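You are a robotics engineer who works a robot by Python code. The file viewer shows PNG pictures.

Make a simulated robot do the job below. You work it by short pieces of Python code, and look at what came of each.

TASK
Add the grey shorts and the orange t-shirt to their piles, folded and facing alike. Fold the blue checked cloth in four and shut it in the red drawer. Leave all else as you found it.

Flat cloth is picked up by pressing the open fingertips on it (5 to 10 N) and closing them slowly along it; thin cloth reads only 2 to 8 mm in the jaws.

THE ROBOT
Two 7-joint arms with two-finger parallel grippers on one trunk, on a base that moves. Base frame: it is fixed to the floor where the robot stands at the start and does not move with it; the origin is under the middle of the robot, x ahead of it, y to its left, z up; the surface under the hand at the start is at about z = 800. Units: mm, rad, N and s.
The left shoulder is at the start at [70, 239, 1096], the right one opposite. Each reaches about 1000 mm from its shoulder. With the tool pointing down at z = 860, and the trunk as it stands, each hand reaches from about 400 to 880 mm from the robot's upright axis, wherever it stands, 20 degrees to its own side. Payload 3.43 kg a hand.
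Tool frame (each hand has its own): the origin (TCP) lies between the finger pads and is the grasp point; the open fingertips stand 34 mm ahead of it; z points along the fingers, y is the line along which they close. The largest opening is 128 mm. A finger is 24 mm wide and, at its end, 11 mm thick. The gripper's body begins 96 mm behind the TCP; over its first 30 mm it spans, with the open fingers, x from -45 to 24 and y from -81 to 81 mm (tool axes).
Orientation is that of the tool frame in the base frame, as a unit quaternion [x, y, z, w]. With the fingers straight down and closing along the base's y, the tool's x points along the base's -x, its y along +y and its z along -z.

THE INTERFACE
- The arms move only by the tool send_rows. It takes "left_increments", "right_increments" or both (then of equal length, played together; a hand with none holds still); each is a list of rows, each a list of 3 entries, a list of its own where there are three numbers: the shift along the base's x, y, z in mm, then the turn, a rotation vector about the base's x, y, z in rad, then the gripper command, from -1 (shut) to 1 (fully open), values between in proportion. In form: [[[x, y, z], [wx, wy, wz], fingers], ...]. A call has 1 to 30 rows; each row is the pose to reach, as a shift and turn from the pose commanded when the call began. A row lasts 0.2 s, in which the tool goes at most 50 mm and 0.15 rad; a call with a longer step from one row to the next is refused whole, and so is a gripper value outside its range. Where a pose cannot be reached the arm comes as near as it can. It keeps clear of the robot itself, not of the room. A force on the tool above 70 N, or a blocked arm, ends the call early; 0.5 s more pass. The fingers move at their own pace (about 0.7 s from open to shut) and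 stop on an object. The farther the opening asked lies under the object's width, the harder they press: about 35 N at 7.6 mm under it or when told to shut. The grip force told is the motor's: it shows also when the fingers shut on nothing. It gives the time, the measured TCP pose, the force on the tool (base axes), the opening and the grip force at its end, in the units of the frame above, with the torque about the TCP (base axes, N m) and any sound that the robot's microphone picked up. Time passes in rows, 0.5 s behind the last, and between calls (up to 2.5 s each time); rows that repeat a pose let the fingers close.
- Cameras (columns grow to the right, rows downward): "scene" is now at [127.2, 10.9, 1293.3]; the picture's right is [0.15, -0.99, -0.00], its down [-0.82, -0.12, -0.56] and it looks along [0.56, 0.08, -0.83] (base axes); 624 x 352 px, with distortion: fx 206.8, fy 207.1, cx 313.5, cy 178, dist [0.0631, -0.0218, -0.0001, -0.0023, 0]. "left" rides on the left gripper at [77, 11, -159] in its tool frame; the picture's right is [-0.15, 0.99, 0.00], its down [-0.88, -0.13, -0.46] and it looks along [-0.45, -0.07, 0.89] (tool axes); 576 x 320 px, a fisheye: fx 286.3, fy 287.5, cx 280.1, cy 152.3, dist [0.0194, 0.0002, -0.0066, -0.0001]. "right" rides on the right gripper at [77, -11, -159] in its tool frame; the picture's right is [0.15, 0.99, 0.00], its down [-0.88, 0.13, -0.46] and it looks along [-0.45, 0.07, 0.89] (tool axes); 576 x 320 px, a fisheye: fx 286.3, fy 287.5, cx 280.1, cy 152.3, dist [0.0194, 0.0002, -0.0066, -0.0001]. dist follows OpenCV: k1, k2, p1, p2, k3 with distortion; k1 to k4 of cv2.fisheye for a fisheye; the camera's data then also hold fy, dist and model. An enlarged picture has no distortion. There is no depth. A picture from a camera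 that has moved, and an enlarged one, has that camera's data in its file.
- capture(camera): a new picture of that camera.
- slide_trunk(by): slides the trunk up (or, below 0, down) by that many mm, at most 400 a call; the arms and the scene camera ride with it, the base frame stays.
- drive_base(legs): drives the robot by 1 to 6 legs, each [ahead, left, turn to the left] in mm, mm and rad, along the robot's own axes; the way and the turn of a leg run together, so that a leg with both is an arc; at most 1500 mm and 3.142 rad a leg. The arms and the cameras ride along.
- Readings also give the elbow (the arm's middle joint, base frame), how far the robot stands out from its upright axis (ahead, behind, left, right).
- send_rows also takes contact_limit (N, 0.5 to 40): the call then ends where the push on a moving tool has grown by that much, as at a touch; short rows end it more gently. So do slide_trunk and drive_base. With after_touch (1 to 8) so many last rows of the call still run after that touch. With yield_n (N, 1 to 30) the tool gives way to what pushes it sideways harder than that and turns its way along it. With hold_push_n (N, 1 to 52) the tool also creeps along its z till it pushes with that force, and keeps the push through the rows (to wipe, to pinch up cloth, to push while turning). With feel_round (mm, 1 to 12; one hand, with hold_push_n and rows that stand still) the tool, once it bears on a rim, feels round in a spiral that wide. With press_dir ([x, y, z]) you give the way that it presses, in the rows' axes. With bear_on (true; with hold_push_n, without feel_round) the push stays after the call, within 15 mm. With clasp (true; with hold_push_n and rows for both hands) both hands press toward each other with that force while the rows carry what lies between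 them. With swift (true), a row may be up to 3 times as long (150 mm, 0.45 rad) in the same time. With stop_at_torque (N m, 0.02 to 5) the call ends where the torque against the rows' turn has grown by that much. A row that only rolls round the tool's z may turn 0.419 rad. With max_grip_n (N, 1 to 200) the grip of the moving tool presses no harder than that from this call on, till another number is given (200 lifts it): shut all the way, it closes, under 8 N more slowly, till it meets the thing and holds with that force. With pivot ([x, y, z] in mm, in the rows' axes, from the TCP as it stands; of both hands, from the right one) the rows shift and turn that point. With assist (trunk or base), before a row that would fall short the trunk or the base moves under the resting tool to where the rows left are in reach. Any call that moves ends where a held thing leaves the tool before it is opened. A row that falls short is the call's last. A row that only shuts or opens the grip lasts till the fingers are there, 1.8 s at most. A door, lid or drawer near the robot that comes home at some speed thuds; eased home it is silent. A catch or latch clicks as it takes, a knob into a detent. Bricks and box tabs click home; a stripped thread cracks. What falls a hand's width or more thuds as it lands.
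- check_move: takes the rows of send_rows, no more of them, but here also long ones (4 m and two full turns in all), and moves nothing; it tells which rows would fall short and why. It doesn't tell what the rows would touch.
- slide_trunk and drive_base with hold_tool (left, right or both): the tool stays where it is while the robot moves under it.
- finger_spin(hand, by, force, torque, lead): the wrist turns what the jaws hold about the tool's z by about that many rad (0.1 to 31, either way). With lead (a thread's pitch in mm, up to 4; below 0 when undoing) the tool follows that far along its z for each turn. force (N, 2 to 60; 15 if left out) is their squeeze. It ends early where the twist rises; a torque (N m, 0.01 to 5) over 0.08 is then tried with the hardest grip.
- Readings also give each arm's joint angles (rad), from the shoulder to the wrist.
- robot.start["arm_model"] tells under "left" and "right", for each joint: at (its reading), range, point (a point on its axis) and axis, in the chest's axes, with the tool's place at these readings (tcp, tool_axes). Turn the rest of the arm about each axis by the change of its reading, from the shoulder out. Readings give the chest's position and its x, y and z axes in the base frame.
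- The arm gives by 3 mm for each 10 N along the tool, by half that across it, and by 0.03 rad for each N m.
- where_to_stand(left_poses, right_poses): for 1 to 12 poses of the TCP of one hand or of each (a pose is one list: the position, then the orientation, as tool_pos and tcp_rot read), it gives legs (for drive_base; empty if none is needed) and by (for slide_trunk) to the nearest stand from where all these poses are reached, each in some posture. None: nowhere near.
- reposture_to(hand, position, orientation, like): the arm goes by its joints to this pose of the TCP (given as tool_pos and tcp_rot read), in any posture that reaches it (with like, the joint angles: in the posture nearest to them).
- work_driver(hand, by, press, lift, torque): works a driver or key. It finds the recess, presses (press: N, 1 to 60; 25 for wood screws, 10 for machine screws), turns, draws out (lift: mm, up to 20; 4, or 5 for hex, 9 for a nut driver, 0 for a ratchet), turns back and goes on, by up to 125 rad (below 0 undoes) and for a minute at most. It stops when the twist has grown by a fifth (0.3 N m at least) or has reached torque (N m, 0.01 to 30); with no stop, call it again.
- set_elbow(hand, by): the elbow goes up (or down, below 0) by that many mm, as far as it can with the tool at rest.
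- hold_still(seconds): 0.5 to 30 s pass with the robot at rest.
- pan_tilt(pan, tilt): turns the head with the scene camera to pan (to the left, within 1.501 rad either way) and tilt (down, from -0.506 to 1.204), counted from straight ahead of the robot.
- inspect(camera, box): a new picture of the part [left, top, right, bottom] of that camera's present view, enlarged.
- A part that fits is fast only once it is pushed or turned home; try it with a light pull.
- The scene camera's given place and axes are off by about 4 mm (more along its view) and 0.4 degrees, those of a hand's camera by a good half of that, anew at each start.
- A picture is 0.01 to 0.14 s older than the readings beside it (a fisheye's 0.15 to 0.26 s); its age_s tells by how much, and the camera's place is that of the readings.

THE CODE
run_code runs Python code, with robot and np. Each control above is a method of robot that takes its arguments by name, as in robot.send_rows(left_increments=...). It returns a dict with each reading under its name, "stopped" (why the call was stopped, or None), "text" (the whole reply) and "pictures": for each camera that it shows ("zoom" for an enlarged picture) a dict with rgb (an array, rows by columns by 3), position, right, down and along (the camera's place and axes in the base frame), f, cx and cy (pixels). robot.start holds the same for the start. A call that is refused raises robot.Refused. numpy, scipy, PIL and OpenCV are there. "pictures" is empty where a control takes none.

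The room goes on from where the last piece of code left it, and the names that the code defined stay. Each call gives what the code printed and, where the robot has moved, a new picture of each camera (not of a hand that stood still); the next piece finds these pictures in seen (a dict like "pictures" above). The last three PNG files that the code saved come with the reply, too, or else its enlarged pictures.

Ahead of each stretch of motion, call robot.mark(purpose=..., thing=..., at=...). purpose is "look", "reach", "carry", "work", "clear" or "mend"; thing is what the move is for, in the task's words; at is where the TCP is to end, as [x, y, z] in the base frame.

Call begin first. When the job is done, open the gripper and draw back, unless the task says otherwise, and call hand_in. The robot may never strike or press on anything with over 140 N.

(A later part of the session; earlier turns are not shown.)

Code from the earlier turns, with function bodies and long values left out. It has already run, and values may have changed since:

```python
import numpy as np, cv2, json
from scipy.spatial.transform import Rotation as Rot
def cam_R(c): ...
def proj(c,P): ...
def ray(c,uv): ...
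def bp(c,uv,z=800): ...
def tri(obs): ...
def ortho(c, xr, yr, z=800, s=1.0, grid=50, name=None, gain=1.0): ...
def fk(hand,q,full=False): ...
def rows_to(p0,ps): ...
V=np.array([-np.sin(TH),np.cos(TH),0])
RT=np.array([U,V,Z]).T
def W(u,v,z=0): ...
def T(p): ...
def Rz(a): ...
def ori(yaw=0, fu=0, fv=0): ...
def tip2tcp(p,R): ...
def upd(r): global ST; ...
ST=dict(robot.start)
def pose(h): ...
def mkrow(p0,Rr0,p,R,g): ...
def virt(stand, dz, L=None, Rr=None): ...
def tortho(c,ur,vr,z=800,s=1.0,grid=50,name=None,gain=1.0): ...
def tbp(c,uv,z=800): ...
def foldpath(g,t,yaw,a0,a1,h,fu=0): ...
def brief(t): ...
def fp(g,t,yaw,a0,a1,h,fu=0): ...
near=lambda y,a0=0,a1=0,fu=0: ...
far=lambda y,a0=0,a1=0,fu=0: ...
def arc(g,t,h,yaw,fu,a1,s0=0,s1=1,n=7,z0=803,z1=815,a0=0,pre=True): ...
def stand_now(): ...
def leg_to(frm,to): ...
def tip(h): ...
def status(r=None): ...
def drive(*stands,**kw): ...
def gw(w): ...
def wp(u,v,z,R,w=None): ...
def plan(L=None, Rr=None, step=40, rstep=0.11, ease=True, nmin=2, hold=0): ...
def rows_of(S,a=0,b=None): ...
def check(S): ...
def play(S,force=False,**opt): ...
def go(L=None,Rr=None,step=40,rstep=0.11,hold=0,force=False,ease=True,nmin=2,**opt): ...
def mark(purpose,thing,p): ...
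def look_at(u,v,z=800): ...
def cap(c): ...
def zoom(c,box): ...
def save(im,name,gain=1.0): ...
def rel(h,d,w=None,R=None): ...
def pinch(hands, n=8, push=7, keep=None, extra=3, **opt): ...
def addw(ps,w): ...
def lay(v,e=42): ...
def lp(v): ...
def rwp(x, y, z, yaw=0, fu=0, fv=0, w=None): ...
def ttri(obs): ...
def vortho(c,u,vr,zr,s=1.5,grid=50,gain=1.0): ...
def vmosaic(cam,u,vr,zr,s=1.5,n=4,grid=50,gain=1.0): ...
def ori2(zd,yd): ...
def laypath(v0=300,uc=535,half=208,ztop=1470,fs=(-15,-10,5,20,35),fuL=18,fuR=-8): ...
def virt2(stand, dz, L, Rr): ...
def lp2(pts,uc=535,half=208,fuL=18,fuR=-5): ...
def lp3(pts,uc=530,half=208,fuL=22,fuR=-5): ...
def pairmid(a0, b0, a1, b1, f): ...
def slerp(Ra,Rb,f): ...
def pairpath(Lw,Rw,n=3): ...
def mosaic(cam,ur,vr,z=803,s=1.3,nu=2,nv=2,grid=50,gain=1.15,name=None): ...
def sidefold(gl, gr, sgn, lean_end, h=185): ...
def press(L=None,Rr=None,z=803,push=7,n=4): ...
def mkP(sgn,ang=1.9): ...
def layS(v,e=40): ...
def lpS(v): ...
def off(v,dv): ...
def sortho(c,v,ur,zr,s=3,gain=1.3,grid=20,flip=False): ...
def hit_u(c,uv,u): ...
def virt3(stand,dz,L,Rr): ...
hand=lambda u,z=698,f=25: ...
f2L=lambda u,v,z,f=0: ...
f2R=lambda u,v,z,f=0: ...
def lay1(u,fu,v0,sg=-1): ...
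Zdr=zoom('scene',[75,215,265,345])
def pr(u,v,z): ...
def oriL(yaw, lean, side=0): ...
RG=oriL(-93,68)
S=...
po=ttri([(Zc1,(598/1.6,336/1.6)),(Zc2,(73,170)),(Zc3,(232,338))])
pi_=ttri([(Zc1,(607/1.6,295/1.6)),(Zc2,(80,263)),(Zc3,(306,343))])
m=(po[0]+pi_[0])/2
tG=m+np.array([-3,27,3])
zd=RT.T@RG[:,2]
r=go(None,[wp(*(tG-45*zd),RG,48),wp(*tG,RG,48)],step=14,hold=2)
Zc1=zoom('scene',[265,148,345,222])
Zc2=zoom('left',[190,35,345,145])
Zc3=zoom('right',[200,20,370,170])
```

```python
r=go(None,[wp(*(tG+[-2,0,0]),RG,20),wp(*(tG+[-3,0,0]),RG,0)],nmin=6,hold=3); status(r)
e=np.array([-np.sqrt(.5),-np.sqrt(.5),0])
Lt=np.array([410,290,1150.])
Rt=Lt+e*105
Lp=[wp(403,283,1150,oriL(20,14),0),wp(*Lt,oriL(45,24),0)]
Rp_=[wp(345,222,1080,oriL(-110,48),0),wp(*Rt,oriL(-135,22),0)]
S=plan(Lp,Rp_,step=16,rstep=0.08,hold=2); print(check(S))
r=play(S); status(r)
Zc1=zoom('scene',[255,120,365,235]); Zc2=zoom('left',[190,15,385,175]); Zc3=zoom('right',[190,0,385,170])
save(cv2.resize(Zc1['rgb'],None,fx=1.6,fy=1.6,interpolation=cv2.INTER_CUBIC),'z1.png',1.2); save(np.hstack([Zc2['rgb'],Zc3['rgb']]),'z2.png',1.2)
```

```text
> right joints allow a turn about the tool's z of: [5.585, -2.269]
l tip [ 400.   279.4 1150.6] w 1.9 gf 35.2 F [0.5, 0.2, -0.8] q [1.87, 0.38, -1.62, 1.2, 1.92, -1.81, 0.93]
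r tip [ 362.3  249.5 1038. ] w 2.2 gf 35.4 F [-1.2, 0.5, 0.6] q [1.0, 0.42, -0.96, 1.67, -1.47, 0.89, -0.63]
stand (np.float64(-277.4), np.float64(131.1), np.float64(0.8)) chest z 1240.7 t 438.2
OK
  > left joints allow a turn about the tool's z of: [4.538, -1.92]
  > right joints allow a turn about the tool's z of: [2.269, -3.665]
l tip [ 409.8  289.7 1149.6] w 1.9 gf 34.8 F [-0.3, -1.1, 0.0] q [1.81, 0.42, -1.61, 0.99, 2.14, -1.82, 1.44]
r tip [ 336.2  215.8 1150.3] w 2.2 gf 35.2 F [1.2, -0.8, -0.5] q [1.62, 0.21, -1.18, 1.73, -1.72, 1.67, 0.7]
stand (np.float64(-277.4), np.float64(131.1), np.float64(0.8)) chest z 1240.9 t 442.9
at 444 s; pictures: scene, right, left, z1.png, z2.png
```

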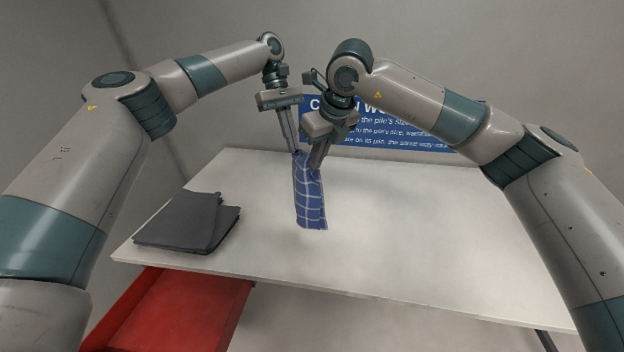

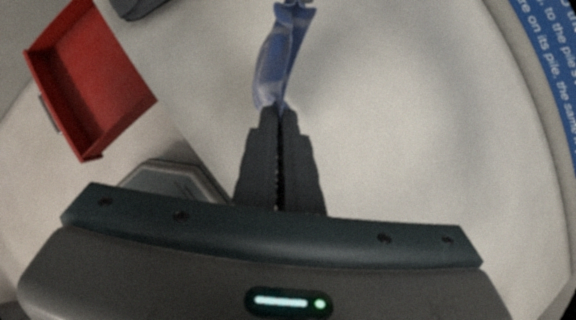

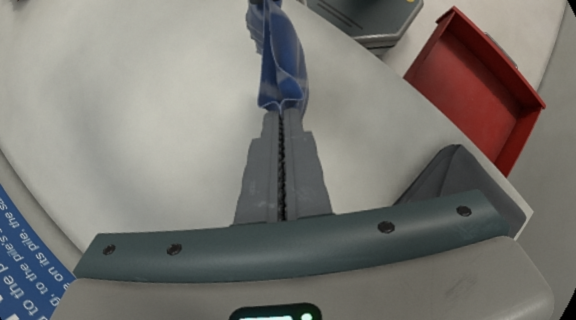

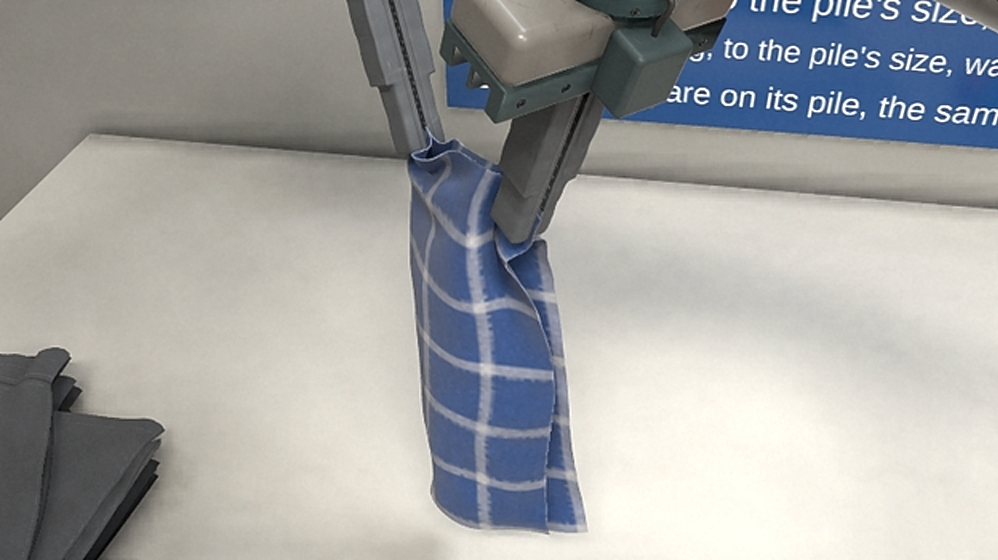

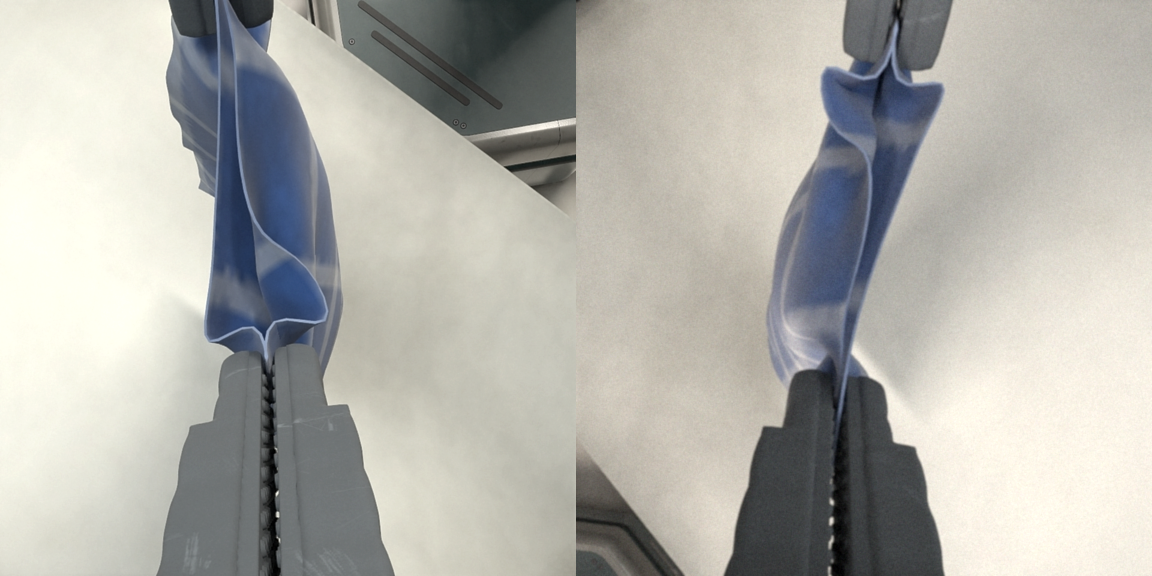

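```python
Zd2=zoom('left',[395,0,560,185]); Zd3=zoom('right',[10,0,175,170]); save(np.hstack([Zd2['rgb'],Zd3['rgb']]),'z2.png',1.8)
save(Zdr,'z1.png',1.6)
```

```text
at 444 s; pictures: z2.png, z1.png
```

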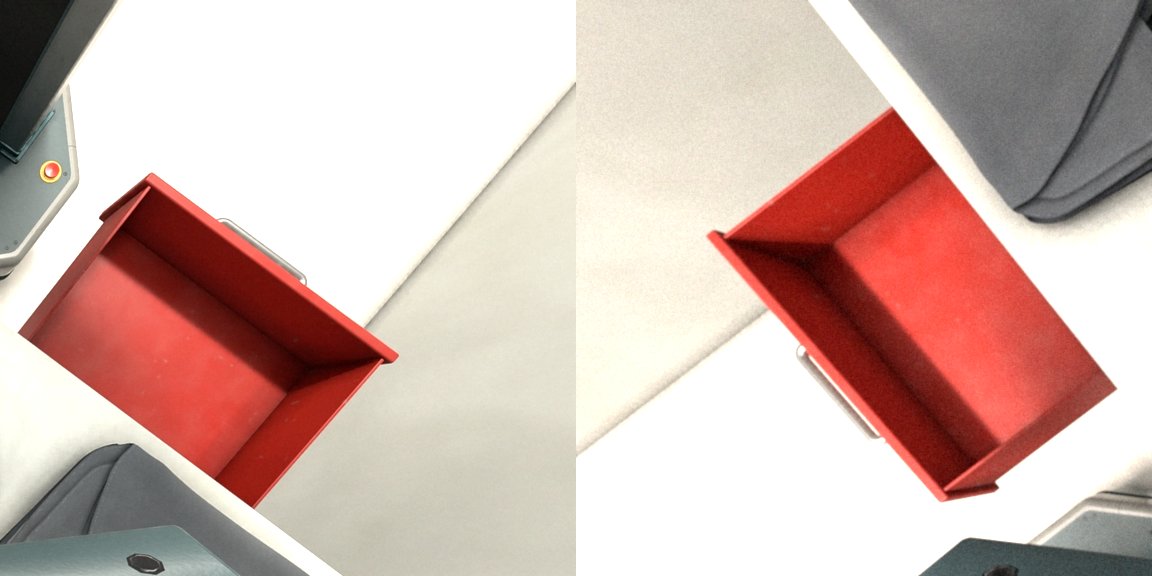

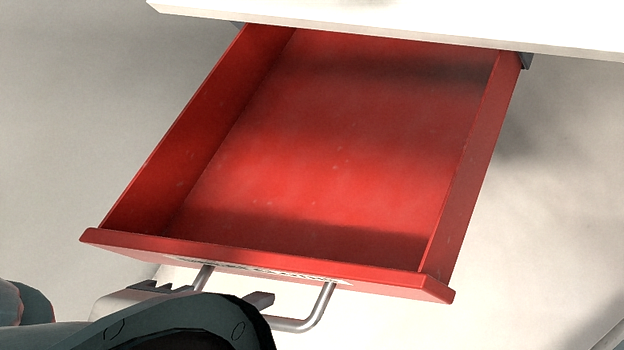

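```python
print('panel top left outer',ttri([(Zd2,(398,355)),(Zd3,(131,236)),(Zdr,(79,239))]))
print('panel top right outer',ttri([(Zd2,(151,173)),(Zd3,(366,501)),(Zdr,(455,291))]))
print('left wall top front',ttri([(Zd2,(381,361)),(Zd3,(151,237))]))
print('right wall top front',ttri([(Zd2,(148,188)),(Zd3,(370,488))]))
def hit_v(c,uv,v):
    d=ray(c,uv)@RT; p=np.array(c['position'])@RT; return np.round(p+d*((v-p[1])/d[:,1])[:,None],1)
for v in (776,782): print(v,hit_v(Zd2,[(305,372),(225,470)],v),hit_v(Zd3,[(262,243),(357,166)],v),hit_v(Zdr,[(225,140),(285,45)],v))
```

```text
panel top left outer (array([-70.7, 786.1, 773.4]), [2.4, 3.1, 0.8])
panel top right outer (array([-71.5, 408.1, 763.8]), [11.9, 10.7, 21.6])
left wall top front (array([-51. , 770.5, 777.5]), [2.7, 2.7])
right wall top front (array([-44.2, 421.9, 786. ]), [1.7, 1.7])
776 [[-53.6 776.  688.4]
 [119.7 776.  695.3]] [[ -7.9 776.  680.5]
 [150.6 776.  685.3]] [[ 63.7 776.  684.9]
 [200.2 776.  687.1]]
782 [[-59.4 782.  679.9]
 [116.  782.  686.9]] [[-11.5 782.  673.2]
 [148.7 782.  678. ]] [[ 65.6 782.  677.7]
 [203.4 782.  680. ]]
at 444 s; pictures: none, as the robot has not moved
```

```python
mark('carry','blue checked cloth',W(92,667,696))
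Lt=np.array([414,294,1180.]); Rt=Lt+e*120+[0,0,-6]
r=go([wp(*Lt,oriL(45,30),0)],[wp(*Rt,oriL(-135,22),0)],step=12); status(r)
r=drive((-385,295,40)); status(r)
r=look_at(60,610,760)
OL=oriL(90,30); OR=oriL(-90,22)
def zp(u,z): return wp(u,667,z+3,OL,0),wp(u,547,z-3,OR,0)
pth=[(160,1060),(166,975),(80,905),(-26,850),(-24,815),(0,790),(45,742),(92,697)]
print(check(plan([zp(*p)[0] for p in pth],[zp(*p)[1] for p in pth])))
```

```text
> left joints allow a turn about the tool's z of: [4.363, -1.745]
  > right joints allow a turn about the tool's z of: [2.269, -3.665]
l tip [ 412.9  292.5 1180.3] w 1.9 gf 35.2 F [-3.2, -3.3, 0.7] q [1.81, 0.37, -1.56, 0.8, 2.2, -1.93, 1.37]
r tip [ 329.6  209.8 1173.3] w 2.2 gf 35.1 F [4.4, 2.5, -1.6] q [1.65, 0.22, -1.16, 1.74, -1.69, 1.69, 0.71]
stand (np.float64(-277.4), np.float64(131.1), np.float64(0.8)) chest z 1240.9 t 445.4
l tip [  52.8  854.4 1180.3] w 1.9 gf 34.7 F [-0.1, -3.4, 0.6] q [1.81, 0.36, -1.56, 0.79, 2.2, -1.94, 1.37]
r tip [  39.2  736.4 1173.4] w 2.2 gf 35.0 F [1.5, 3.1, -1.6] q [1.65, 0.22, -1.16, 1.74, -1.68, 1.7, 0.72]
stand (np.float64(-377.7), np.float64(294.0), np.float64(39.3)) chest z 1240.9 t 448.5
OK
at 451 s; pictures: scene, right, left
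```

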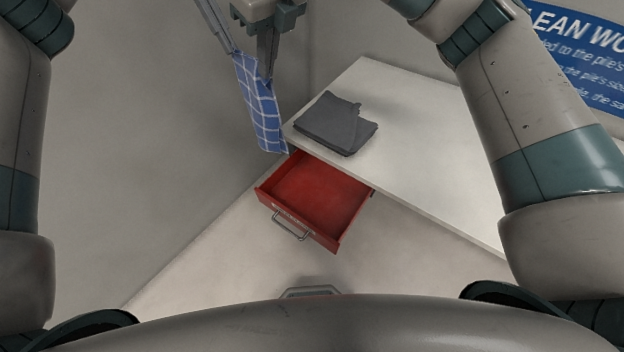

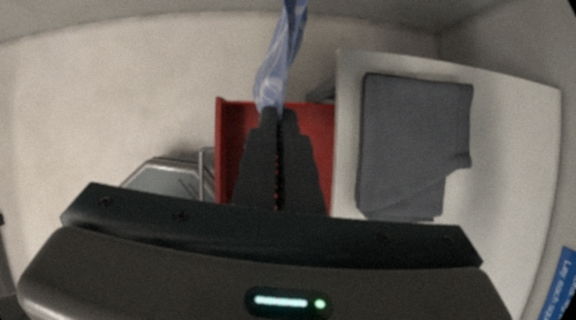

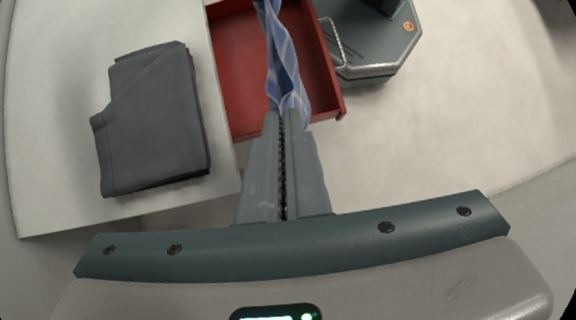

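```python
def zp(u,z,v=607): return wp(u,v+57,z+3,OL,0),wp(u,v-57,z-3,OR,0)
pth=[(105,1140,690),(152,1070,612),(160,985,607)]
r=go([zp(*p)[0] for p in pth],[zp(*p)[1] for p in pth],step=18,hold=3); status(r)
Ze1=zoom('scene',[270,70,390,240]); Ze2=zoom('left',[170,0,400,200]); Ze3=zoom('right',[170,0,400,200])
save(cv2.resize(Ze1['rgb'],None,fx=1.6,fy=1.6,interpolation=cv2.INTER_CUBIC),'z1.png',1.3); save(np.hstack([Ze2['rgb'],Ze3['rgb']]),'z2.png',1.3)
```

```text
> left joints allow a turn about the tool's z of: [4.712, -1.571]
  > right joints allow a turn about the tool's z of: [2.793, -3.316]
l tip [159.8 664.1 987.8] w 1.9 gf 35.0 F [0.4, -0.6, 0.6] q [1.57, 0.2, -1.62, 1.1, 2.1, -1.42, 1.74]
r tip [159.7 550.3 982.5] w 2.2 gf 34.8 F [0.8, 0.3, -0.4] q [1.24, 0.79, -1.14, 2.11, -1.83, 1.48, 0.36]
stand (np.float64(-377.7), np.float64(293.9), np.float64(39.19)) chest z 1240.9 t 456.3
at 456 s; pictures: scene, right, left, z1.png, z2.png
```

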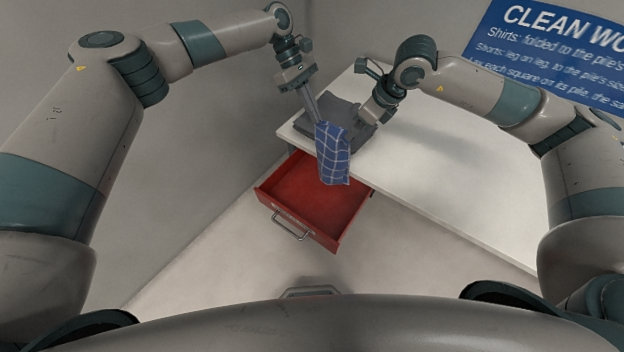

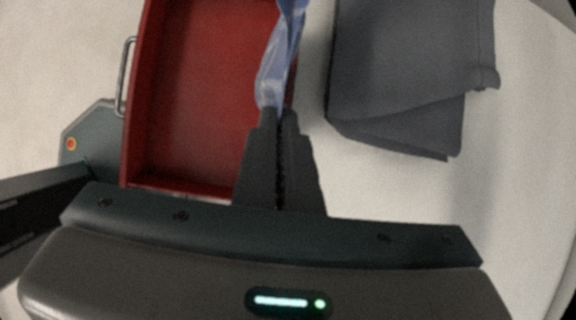

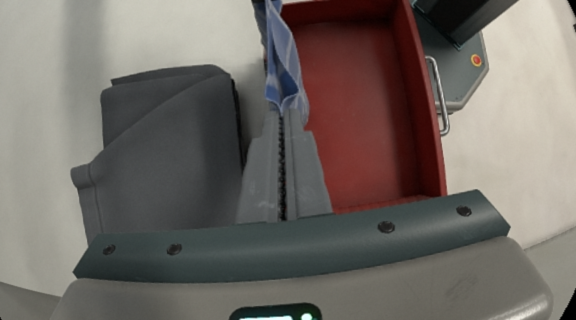

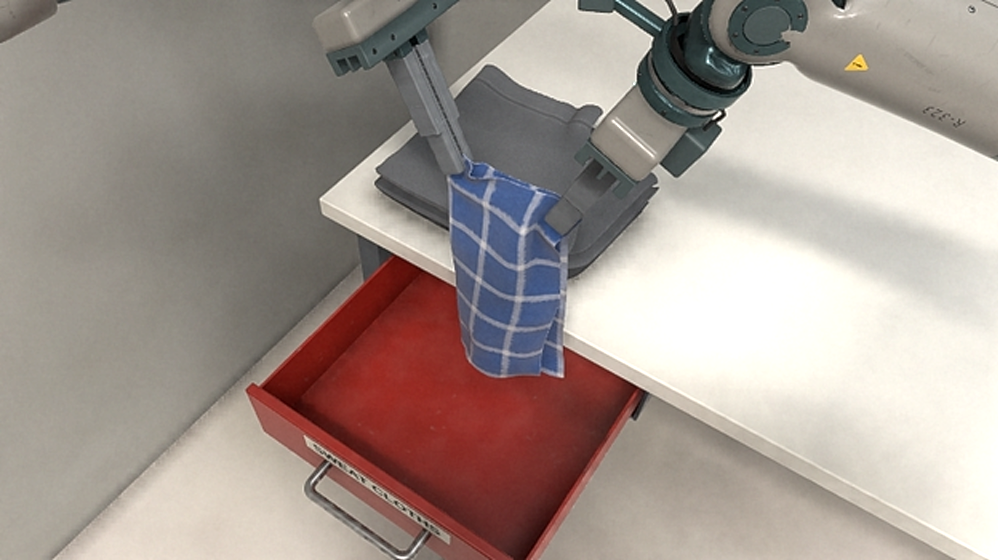

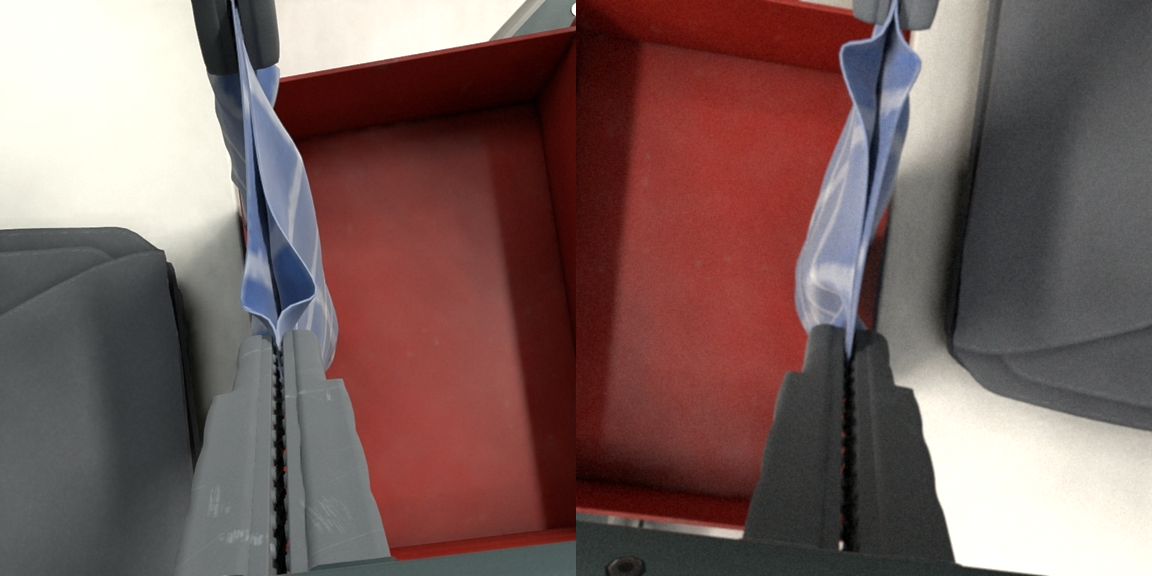

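```python
mark('work','blue checked cloth',W(92,664,698))
pth=[(152,962),(70,900),(-22,845)]
r=go([zp(*p)[0] for p in pth],[zp(*p)[1] for p in pth],step=14); status(r)
Ze1=zoom('scene',[245,135,385,255]); Ze2=zoom('left',[140,0,400,200]); Ze3=zoom('right',[170,0,450,200])
save(cv2.resize(Ze1['rgb'],None,fx=1.6,fy=1.6,interpolation=cv2.INTER_CUBIC),'z1.png',1.3); save(np.hstack([Ze2['rgb'],Ze3['rgb']]),'z2.png',1.3)
save(np.hstack([tortho(c,(-80,200),(480,740),z=683,s=1.8,grid=20,gain=1.4) for c in(Ze1,Ze2,Ze3)]),'o1.png')
```

```text
> left joints allow a turn about the tool's z of: [4.887, -1.571]
  > right joints allow a turn about the tool's z of: [2.793, -4.712]
l tip [-22.3 664.1 848.3] w 1.9 gf 34.7 F [0.7, -0.5, 0.2] q [1.4, 0.59, -1.76, 1.72, 1.9, -1.12, 1.88]
r tip [-22.6 549.8 842.1] w 2.2 gf 34.5 F [0.4, 0.5, -0.5] q [0.95, 0.56, -1.38, 2.37, -2.33, 1.55, 0.77]
stand (np.float64(-377.7), np.float64(293.9), np.float64(39.19)) chest z 1241.3 t 461.4
at 461 s; pictures: scene, right, left, z1.png, z2.png, o1.png
```

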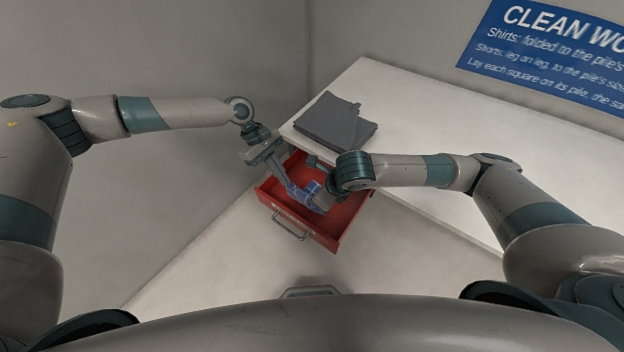

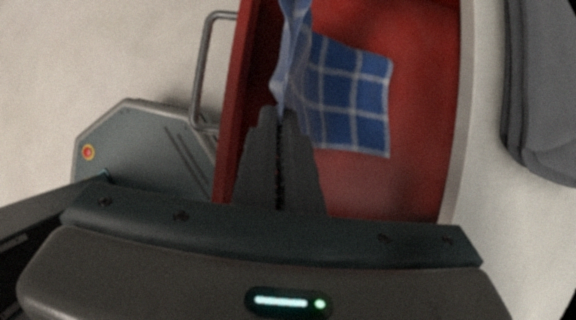

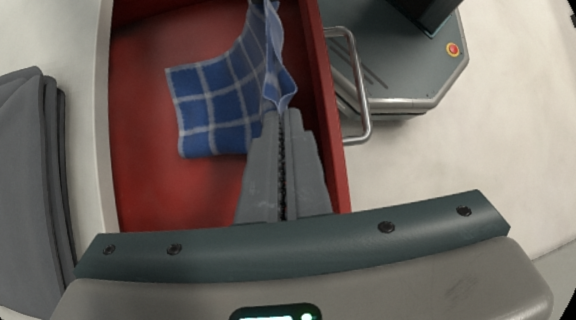

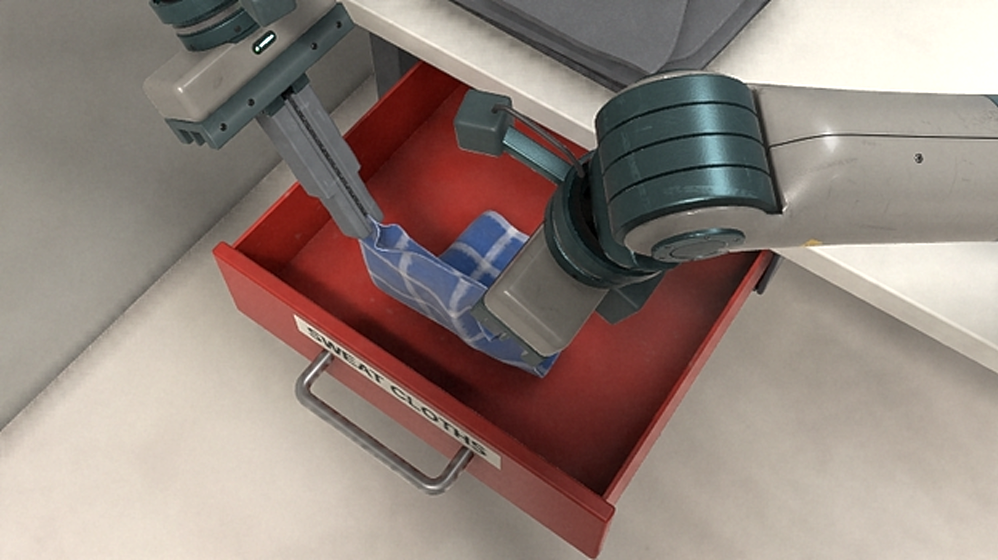

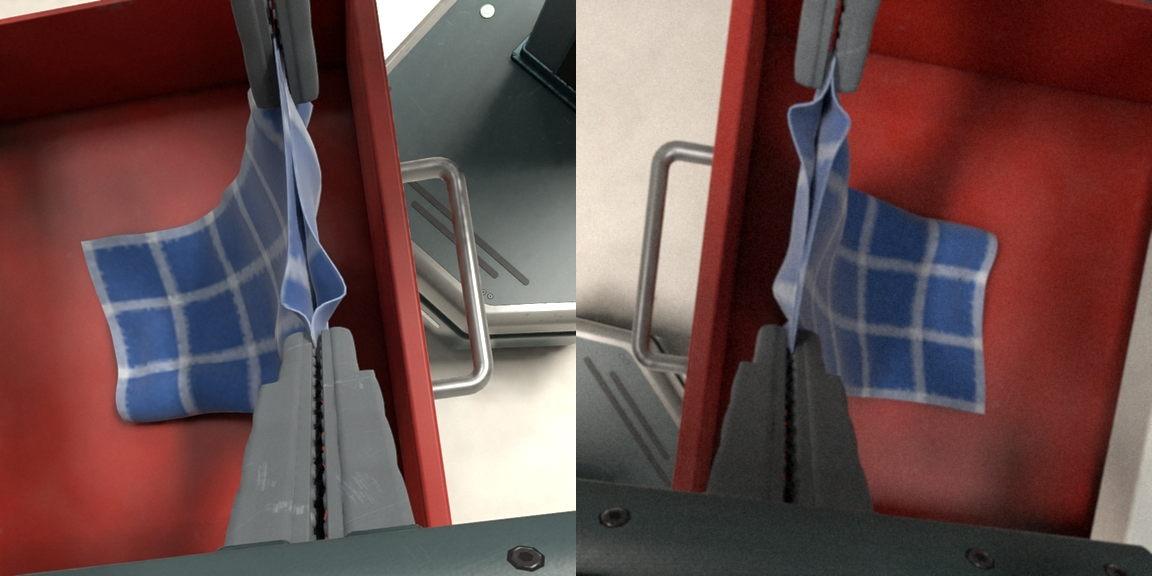

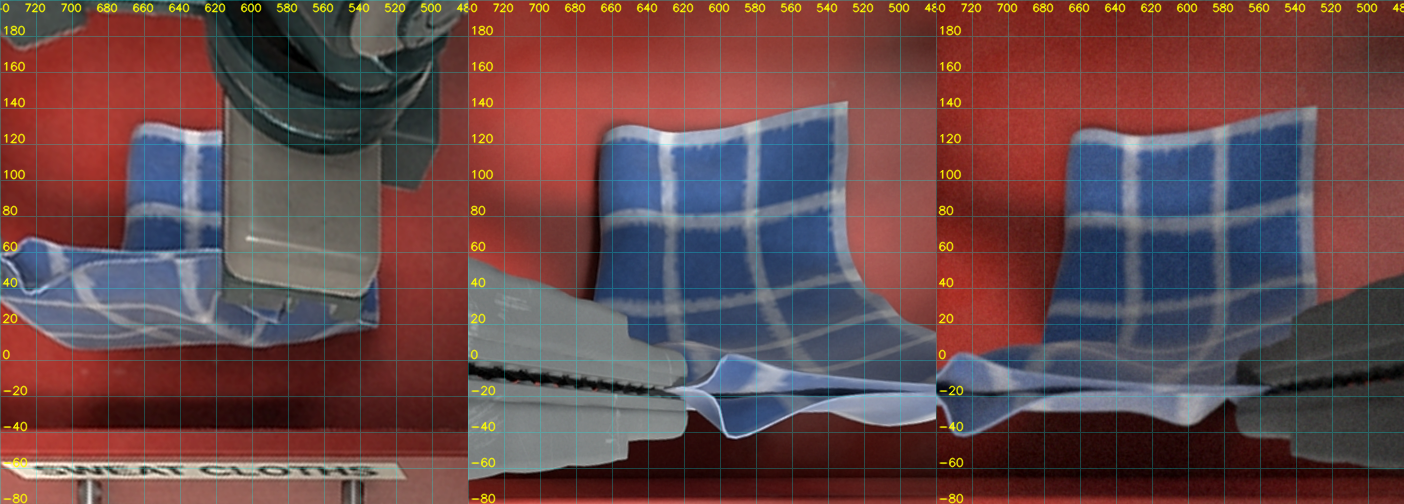

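```python
OL2=Rot.from_rotvec(-V*np.radians(4)).as_matrix()@oriL(90,27); OR2=Rot.from_rotvec(-V*np.radians(4)).as_matrix()@oriL(-90,20)
print(np.round(RT.T@OL2[:,2],2),np.round(RT.T@OR2[:,2],2))
def zq(u,z,v,f=0,du=0): return wp(u+du,v+57,z+2,slerp(OL,OL2,f),0),wp(u-du,v-57,z-2,slerp(OR,OR2,f),0)
pth=[(-43,843,606,0),(-36,815,604,0.1),(-4,785,602,0.3),(45,742,600,0.7,1),(82,710,599,1,3)]
S=plan([zq(*p)[0] for p in pth],[zq(*p)[1] for p in pth],step=12); print(check(S))
r=play(S,contact_limit=8); status(r)
Ze1=zoom('scene',[255,145,375,245]); Ze2=zoom('left',[140,0,460,220]); Ze3=zoom('right',[110,0,430,220])
save(cv2.resize(Ze1['rgb'],None,fx=1.6,fy=1.6,interpolation=cv2.INTER_CUBIC),'z1.png',1.3); save(np.hstack([Ze2['rgb'],Ze3['rgb']]),'z2.png',1.3)
save(np.hstack([tortho(c,(-80,200),(480,740),z=685,s=1.8,grid=20,gain=1.4) for c in(Ze1,Ze2,Ze3)]),'o1.png')
```

```text
[ 0.06 -0.45 -0.89] [ 0.07  0.34 -0.94]
OK
  > left joints allow a turn about the tool's z of: [4.538, -1.396]
  > right joints allow a turn about the tool's z of: [3.316, -4.363]
l tip [ 84.6 655.  711.9] w 1.9 gf 34.7 F [0.3, -0.2, 0.6] q [1.22, 0.3, -1.77, 1.24, 1.82, -1.01, 1.66]
r tip [ 78.8 541.4 707.7] w 2.2 gf 34.7 F [1.0, 0.3, -0.3] q [0.85, 0.67, -1.48, 2.03, -2.46, 1.23, 0.51]
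stand (np.float64(-377.7), np.float64(293.9), np.float64(39.19)) chest z 1240.8 t 470.5
at 471 s; pictures: scene, right, left, z1.png, z2.png, o1.png
```

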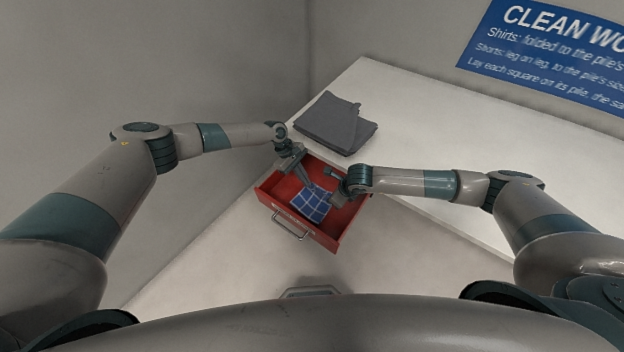

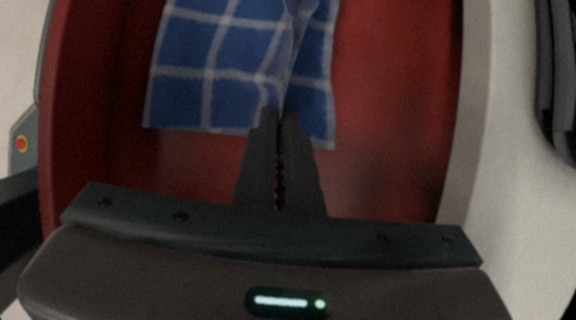

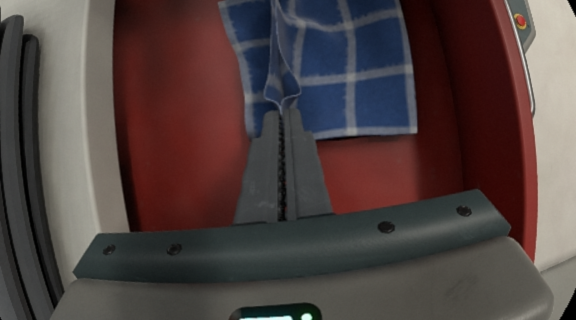

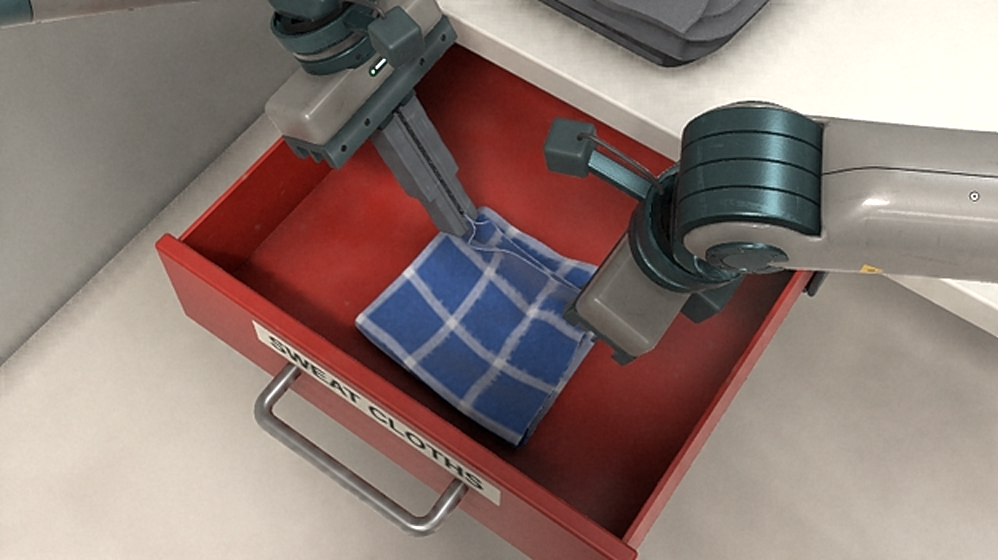

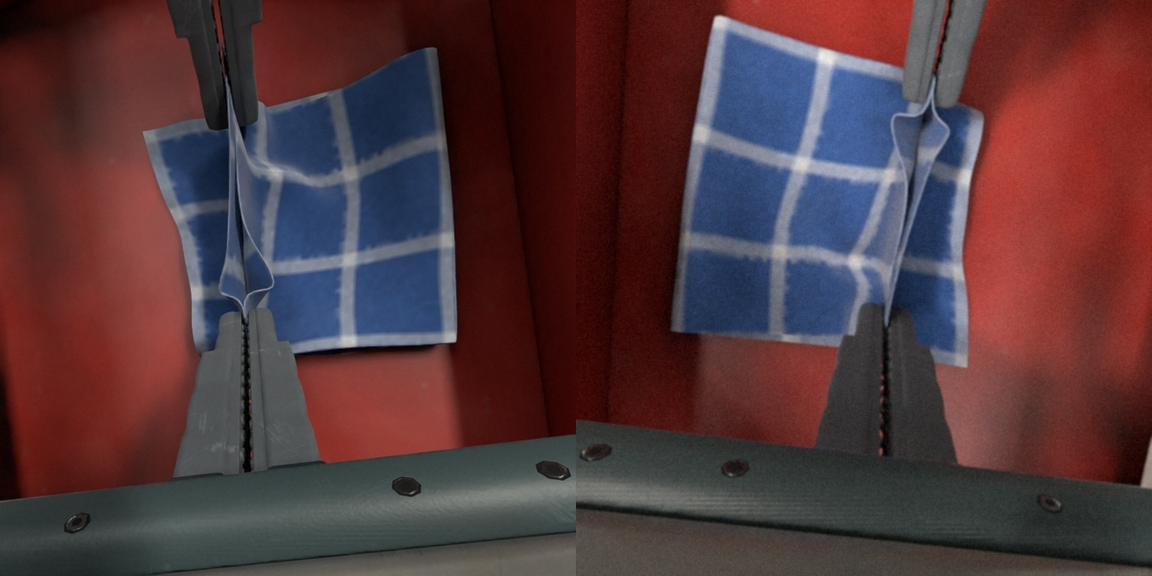

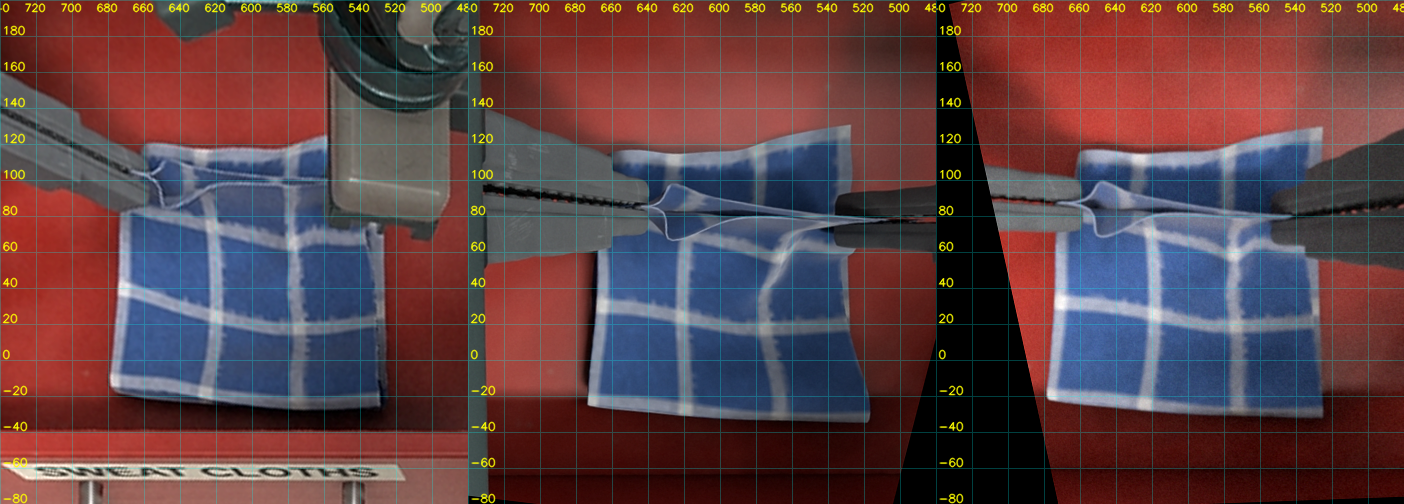

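```python
def lean_u(R,d): return Rot.from_rotvec(-V*np.radians(d)).as_matrix()@R
OL3=lean_u(oriL(90,20),9); OR3=lean_u(oriL(-90,16),9)
S=plan([wp(104,654,702,OL3,0)],[wp(96,542,699,OR3,0)],step=8); print(check(S))
r=play(S,contact_limit=6); status(r)
mark('clear','blue checked cloth',W(90,654,830))
r=go([wp(111,654,703,OL3,22)],[wp(103,542,700,OR3,22)],hold=1,contact_limit=6)
r=go([wp(124,655,705,OL3,22)],[wp(121,541,701,OR3,22)],step=8,contact_limit=6); status(r)
r=go([wp(116,662,745,OL3,22),wp(70,700,860,oriL(80,18),30)],[wp(113,535,742,OR3,22),wp(60,480,850,oriL(-90,16),30)],step=22); status(r)
Ze1=zoom('scene',[275,160,360,240]); save(cv2.resize(Ze1['rgb'],None,fx=1.6,fy=1.6,interpolation=cv2.INTER_CUBIC),'z1.png',1.3)
save(np.hstack([tortho(c,(-80,200),(480,740),z=686,s=1.8,grid=20,gain=1.4) for c in(Ze1,zoom('left',[140,0,460,220]),zoom('right',[110,0,430,220]))]),'o1.png')
```

```text
OK
  > left joints allow a turn about the tool's z of: [4.712, -1.222]
  > right joints allow a turn about the tool's z of: [3.142, -4.363]
l tip [104.2 653.8 702.2] w 1.9 gf 35.2 F [0.3, 0.1, 0.9] q [1.24, 0.28, -1.83, 1.31, 1.65, -0.89, 1.81]
r tip [ 96.5 542.1 699.2] w 2.2 gf 34.8 F [0.6, -0.1, -0.4] q [0.87, 0.63, -1.51, 1.99, -2.51, 1.31, 0.51]
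stand (np.float64(-377.7), np.float64(293.9), np.float64(39.19)) chest z 1240.8 t 472.3
  > left joints allow a turn about the tool's z of: [4.712, -1.222]
  > right joints allow a turn about the tool's z of: [3.316, -4.189]
l tip [124.3 654.8 704.7] w 22.0 gf 0.1 F [-0.1, 0.3, 0.0] q [1.24, 0.24, -1.81, 1.23, 1.68, -0.92, 1.76]
r tip [121.6 540.7 701.1] w 22.3 gf 0.1 F [1.1, -0.3, -0.2] q [0.89, 0.65, -1.49, 1.95, -2.47, 1.27, 0.46]
stand (np.float64(-377.7), np.float64(293.9), np.float64(39.19)) chest z 1240.8 t 475.6
  > left joints allow a turn about the tool's z of: [4.712, -1.745]
  > right joints allow a turn about the tool's z of: [2.793, -4.189]
l tip [ 69.6 700.7 859.8] w 28.8 gf 0.0 F [1.1, -0.1, -0.5] q [1.49, 0.35, -1.78, 1.42, 1.85, -1.26, 1.71]
r tip [ 59.9 480.4 849.7] w 28.5 gf 0.0 F [0.2, -0.1, -0.2] q [1.03, 0.8, -1.36, 2.35, -2.13, 1.47, 0.6]
stand (np.float64(-377.7), np.float64(293.9), np.float64(39.19)) chest z 1240.7 t 478.3
at 478 s; pictures: scene, right, left, z1.png, o1.png
```

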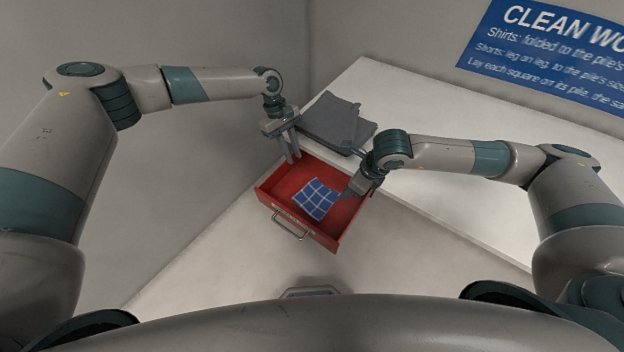

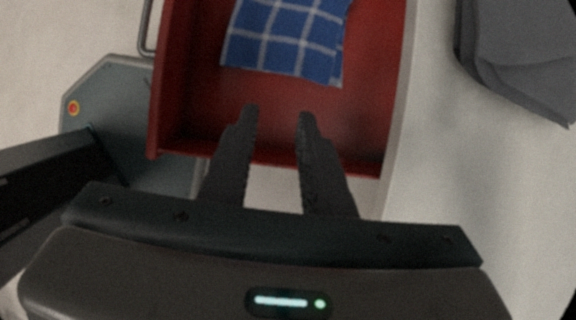

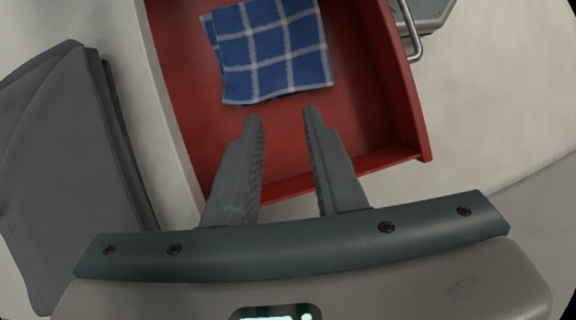

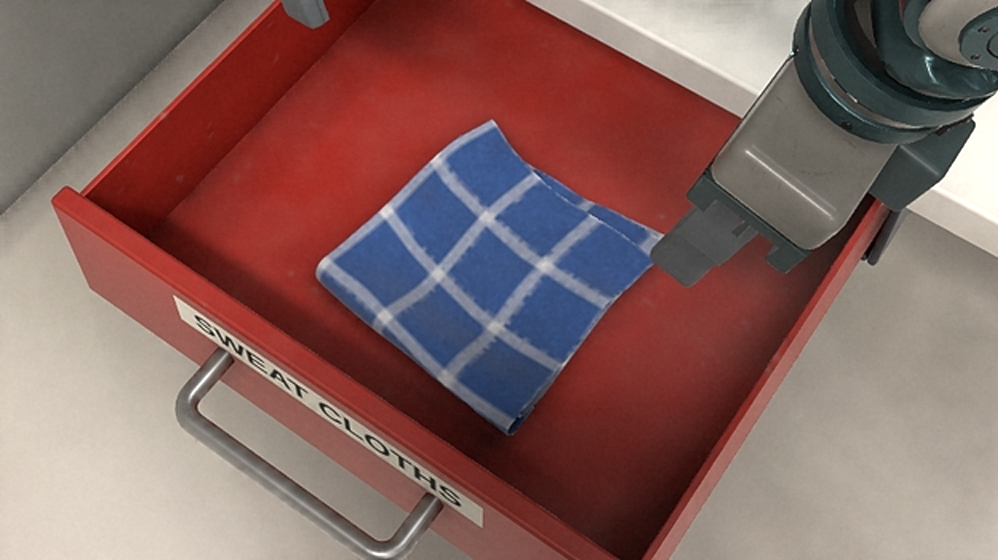

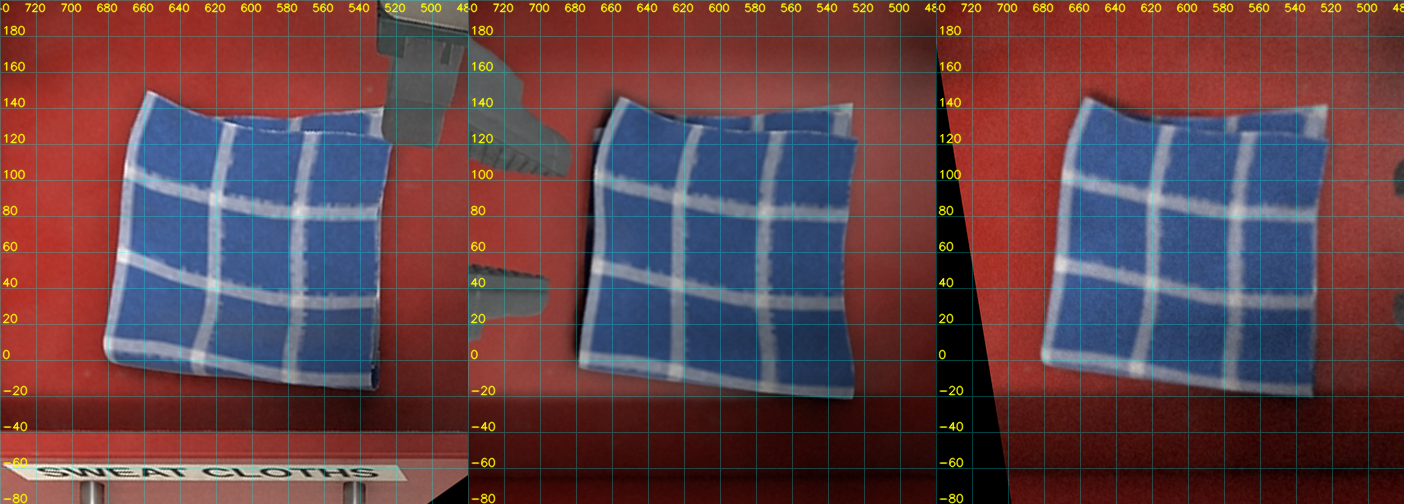

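```python
print(stand_now(), tip('left'), tip('right'))
c=cap('scene'); l=cap('left'); rr=cap('right')
save(c['rgb'],'s.png'); save(l['rgb'],'l.png'); save(rr['rgb'],'r.png')
```

```text
(np.float64(-377.7), np.float64(293.9), np.float64(39.19)) [ 69.6 700.7 859.8] [ 59.9 480.4 849.7]
at 478 s; pictures: s.png, l.png, r.png
```

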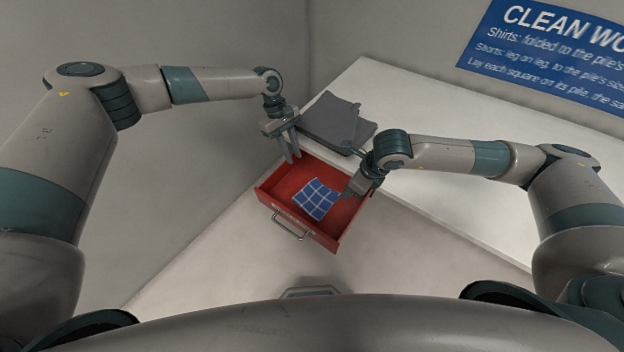

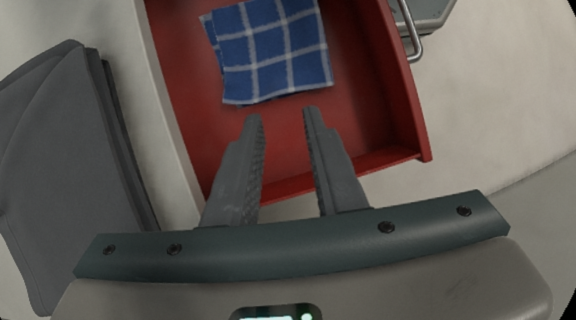

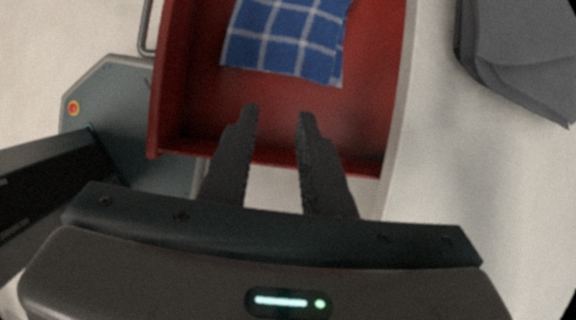

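```python
z1=zoom('scene',[240,130,380,270]); save(z1,'z1.png',1.3)
z2=zoom('scene',[280,80,400,170]); save(z2,'z2.png',1.5)
print(z1['rgb'].shape)
```

```text
(350, 624, 3)
at 478 s; pictures: z1.png, z2.png
```

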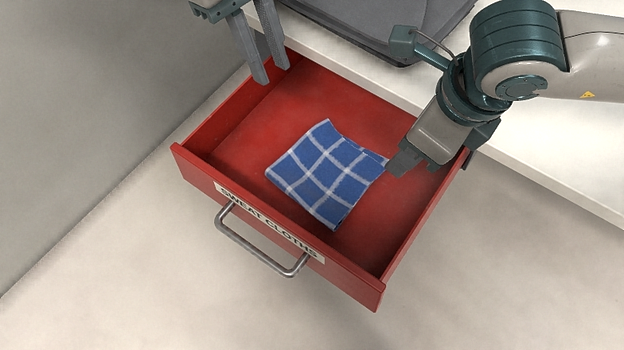

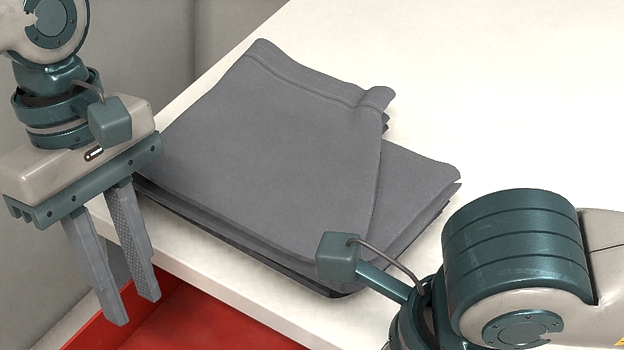

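```python
for uv in [(222,227),(250,247),(284,271)]:
    print(tbp(z1,uv,718))
print(tbp(l,(412,30),718), tbp(rr,(145,25),718))
status()
for yaw,fu in [(90,25),(90,15),(90,10)]:
    R=ori(yaw,fu)
    L=[wp(-135,630,830,R,36),wp(-108-52*np.tan(np.radians(fu)),606,752,R,36),wp(-108,606,700,R,36),wp(20,606,700,ori(yaw,fu),10),wp(160,606,700,ori(yaw,fu),10)]
    Rr=[wp(130,380,900,oriL(-70,10),60),wp(180,300,940,oriL(-40,5),90)]+[wp(200,260,950,ori(-20),128)]*3
    S=plan(L,Rr); print(yaw,fu,len(S['left']),check(S))
```

```text
[[-116.5  661.9  718. ]]
[[-116.3  609.1  718. ]]
[[-115.8  548.2  718. ]]
[[-121.5  638.6  718. ]] [[-117.2  570.8  718. ]]
l tip [ 69.6 700.7 859.8] w 28.8 gf 0.0 F [1.1, -0.1, -0.5] q [1.49, 0.35, -1.78, 1.42, 1.85, -1.26, 1.71]
r tip [ 59.9 480.4 849.7] w 28.5 gf 0.0 F [0.2, -0.1, -0.2] q [1.03, 0.8, -1.36, 2.35, -2.13, 1.47, 0.6]
stand (np.float64(-377.7), np.float64(293.9), np.float64(39.19)) chest z 1240.7 t 478.3
90 25 27 l[8,9,10] joint 4 at its end (1 is at  8.0/0.052
90 15 26 OK
90 10 26 OK
at 478 s; pictures: scene
```

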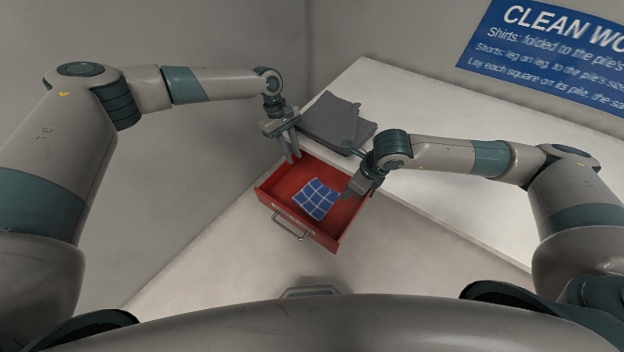

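```python
for fu in (22,20,18,15):
    R=ori(90,fu); t=np.tan(np.radians(fu)); ub=-116.5
    L=[wp(-105,625,825,ori(90,fu-6),30),wp(ub-34*t,606,752,R,30),wp(ub+18*t,606,700,R,30)]
    Rr=[wp(140,370,905,oriL(-65,10),70),wp(190,280,945,ori(-30),115),wp(200,260,950,ori(-20),128)]
    S=plan(L,Rr,step=36); c_=check(S); print(fu,len(S['left']),c_)
    if c_=='OK': break
print(check(plan(L+[wp(20,606,700,R,10),wp(160,606,700,R,10)],None)))
print(np.array([T(p+Q[:,2]*34) for p,Q,w in S['left']]).round(0))
assert c_=='OK'
mark('reach','red drawer handle',L[-1][0])
r=play(S); status(r)
```

```text
22 16 OK
OK
[[  56.  694.  859.]
 [  26.  682.  856.]
 [ -11.  666.  851.]
 [ -44.  652.  846.]
 [ -71.  640.  840.]
 [ -92.  631.  833.]
 [-104.  626.  826.]
 [-111.  621.  818.]
 [-118.  617.  810.]
 [-123.  614.  800.]
 [-127.  611.  788.]
 [-129.  609.  775.]
 [-130.  607.  759.]
 [-126.  606.  737.]
 [-115.  606.  712.]
 [-109.  606.  700.]]
  > left joints allow a turn about the tool's z of: [6.283, -1.92]
  > right joints allow a turn about the tool's z of: [4.014, -1.745]
l tip [-110.2  605.4  700.6] w 28.8 gf 0.0 F [-1.3, 0.5, 1.5] q [0.86, 0.63, -1.74, 2.24, 0.42, -1.31, 2.63]
r tip [199.9 260.  949.5] w 128.0 gf 0.1 F [-0.1, -0.4, 0.0] q [1.28, 1.32, -1.3, 2.28, -1.63, 1.61, -1.17]
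stand (np.float64(-377.7), np.float64(293.9), np.float64(39.19)) chest z 1241.4 t 482.6
at 483 s; pictures: scene, right, left
```

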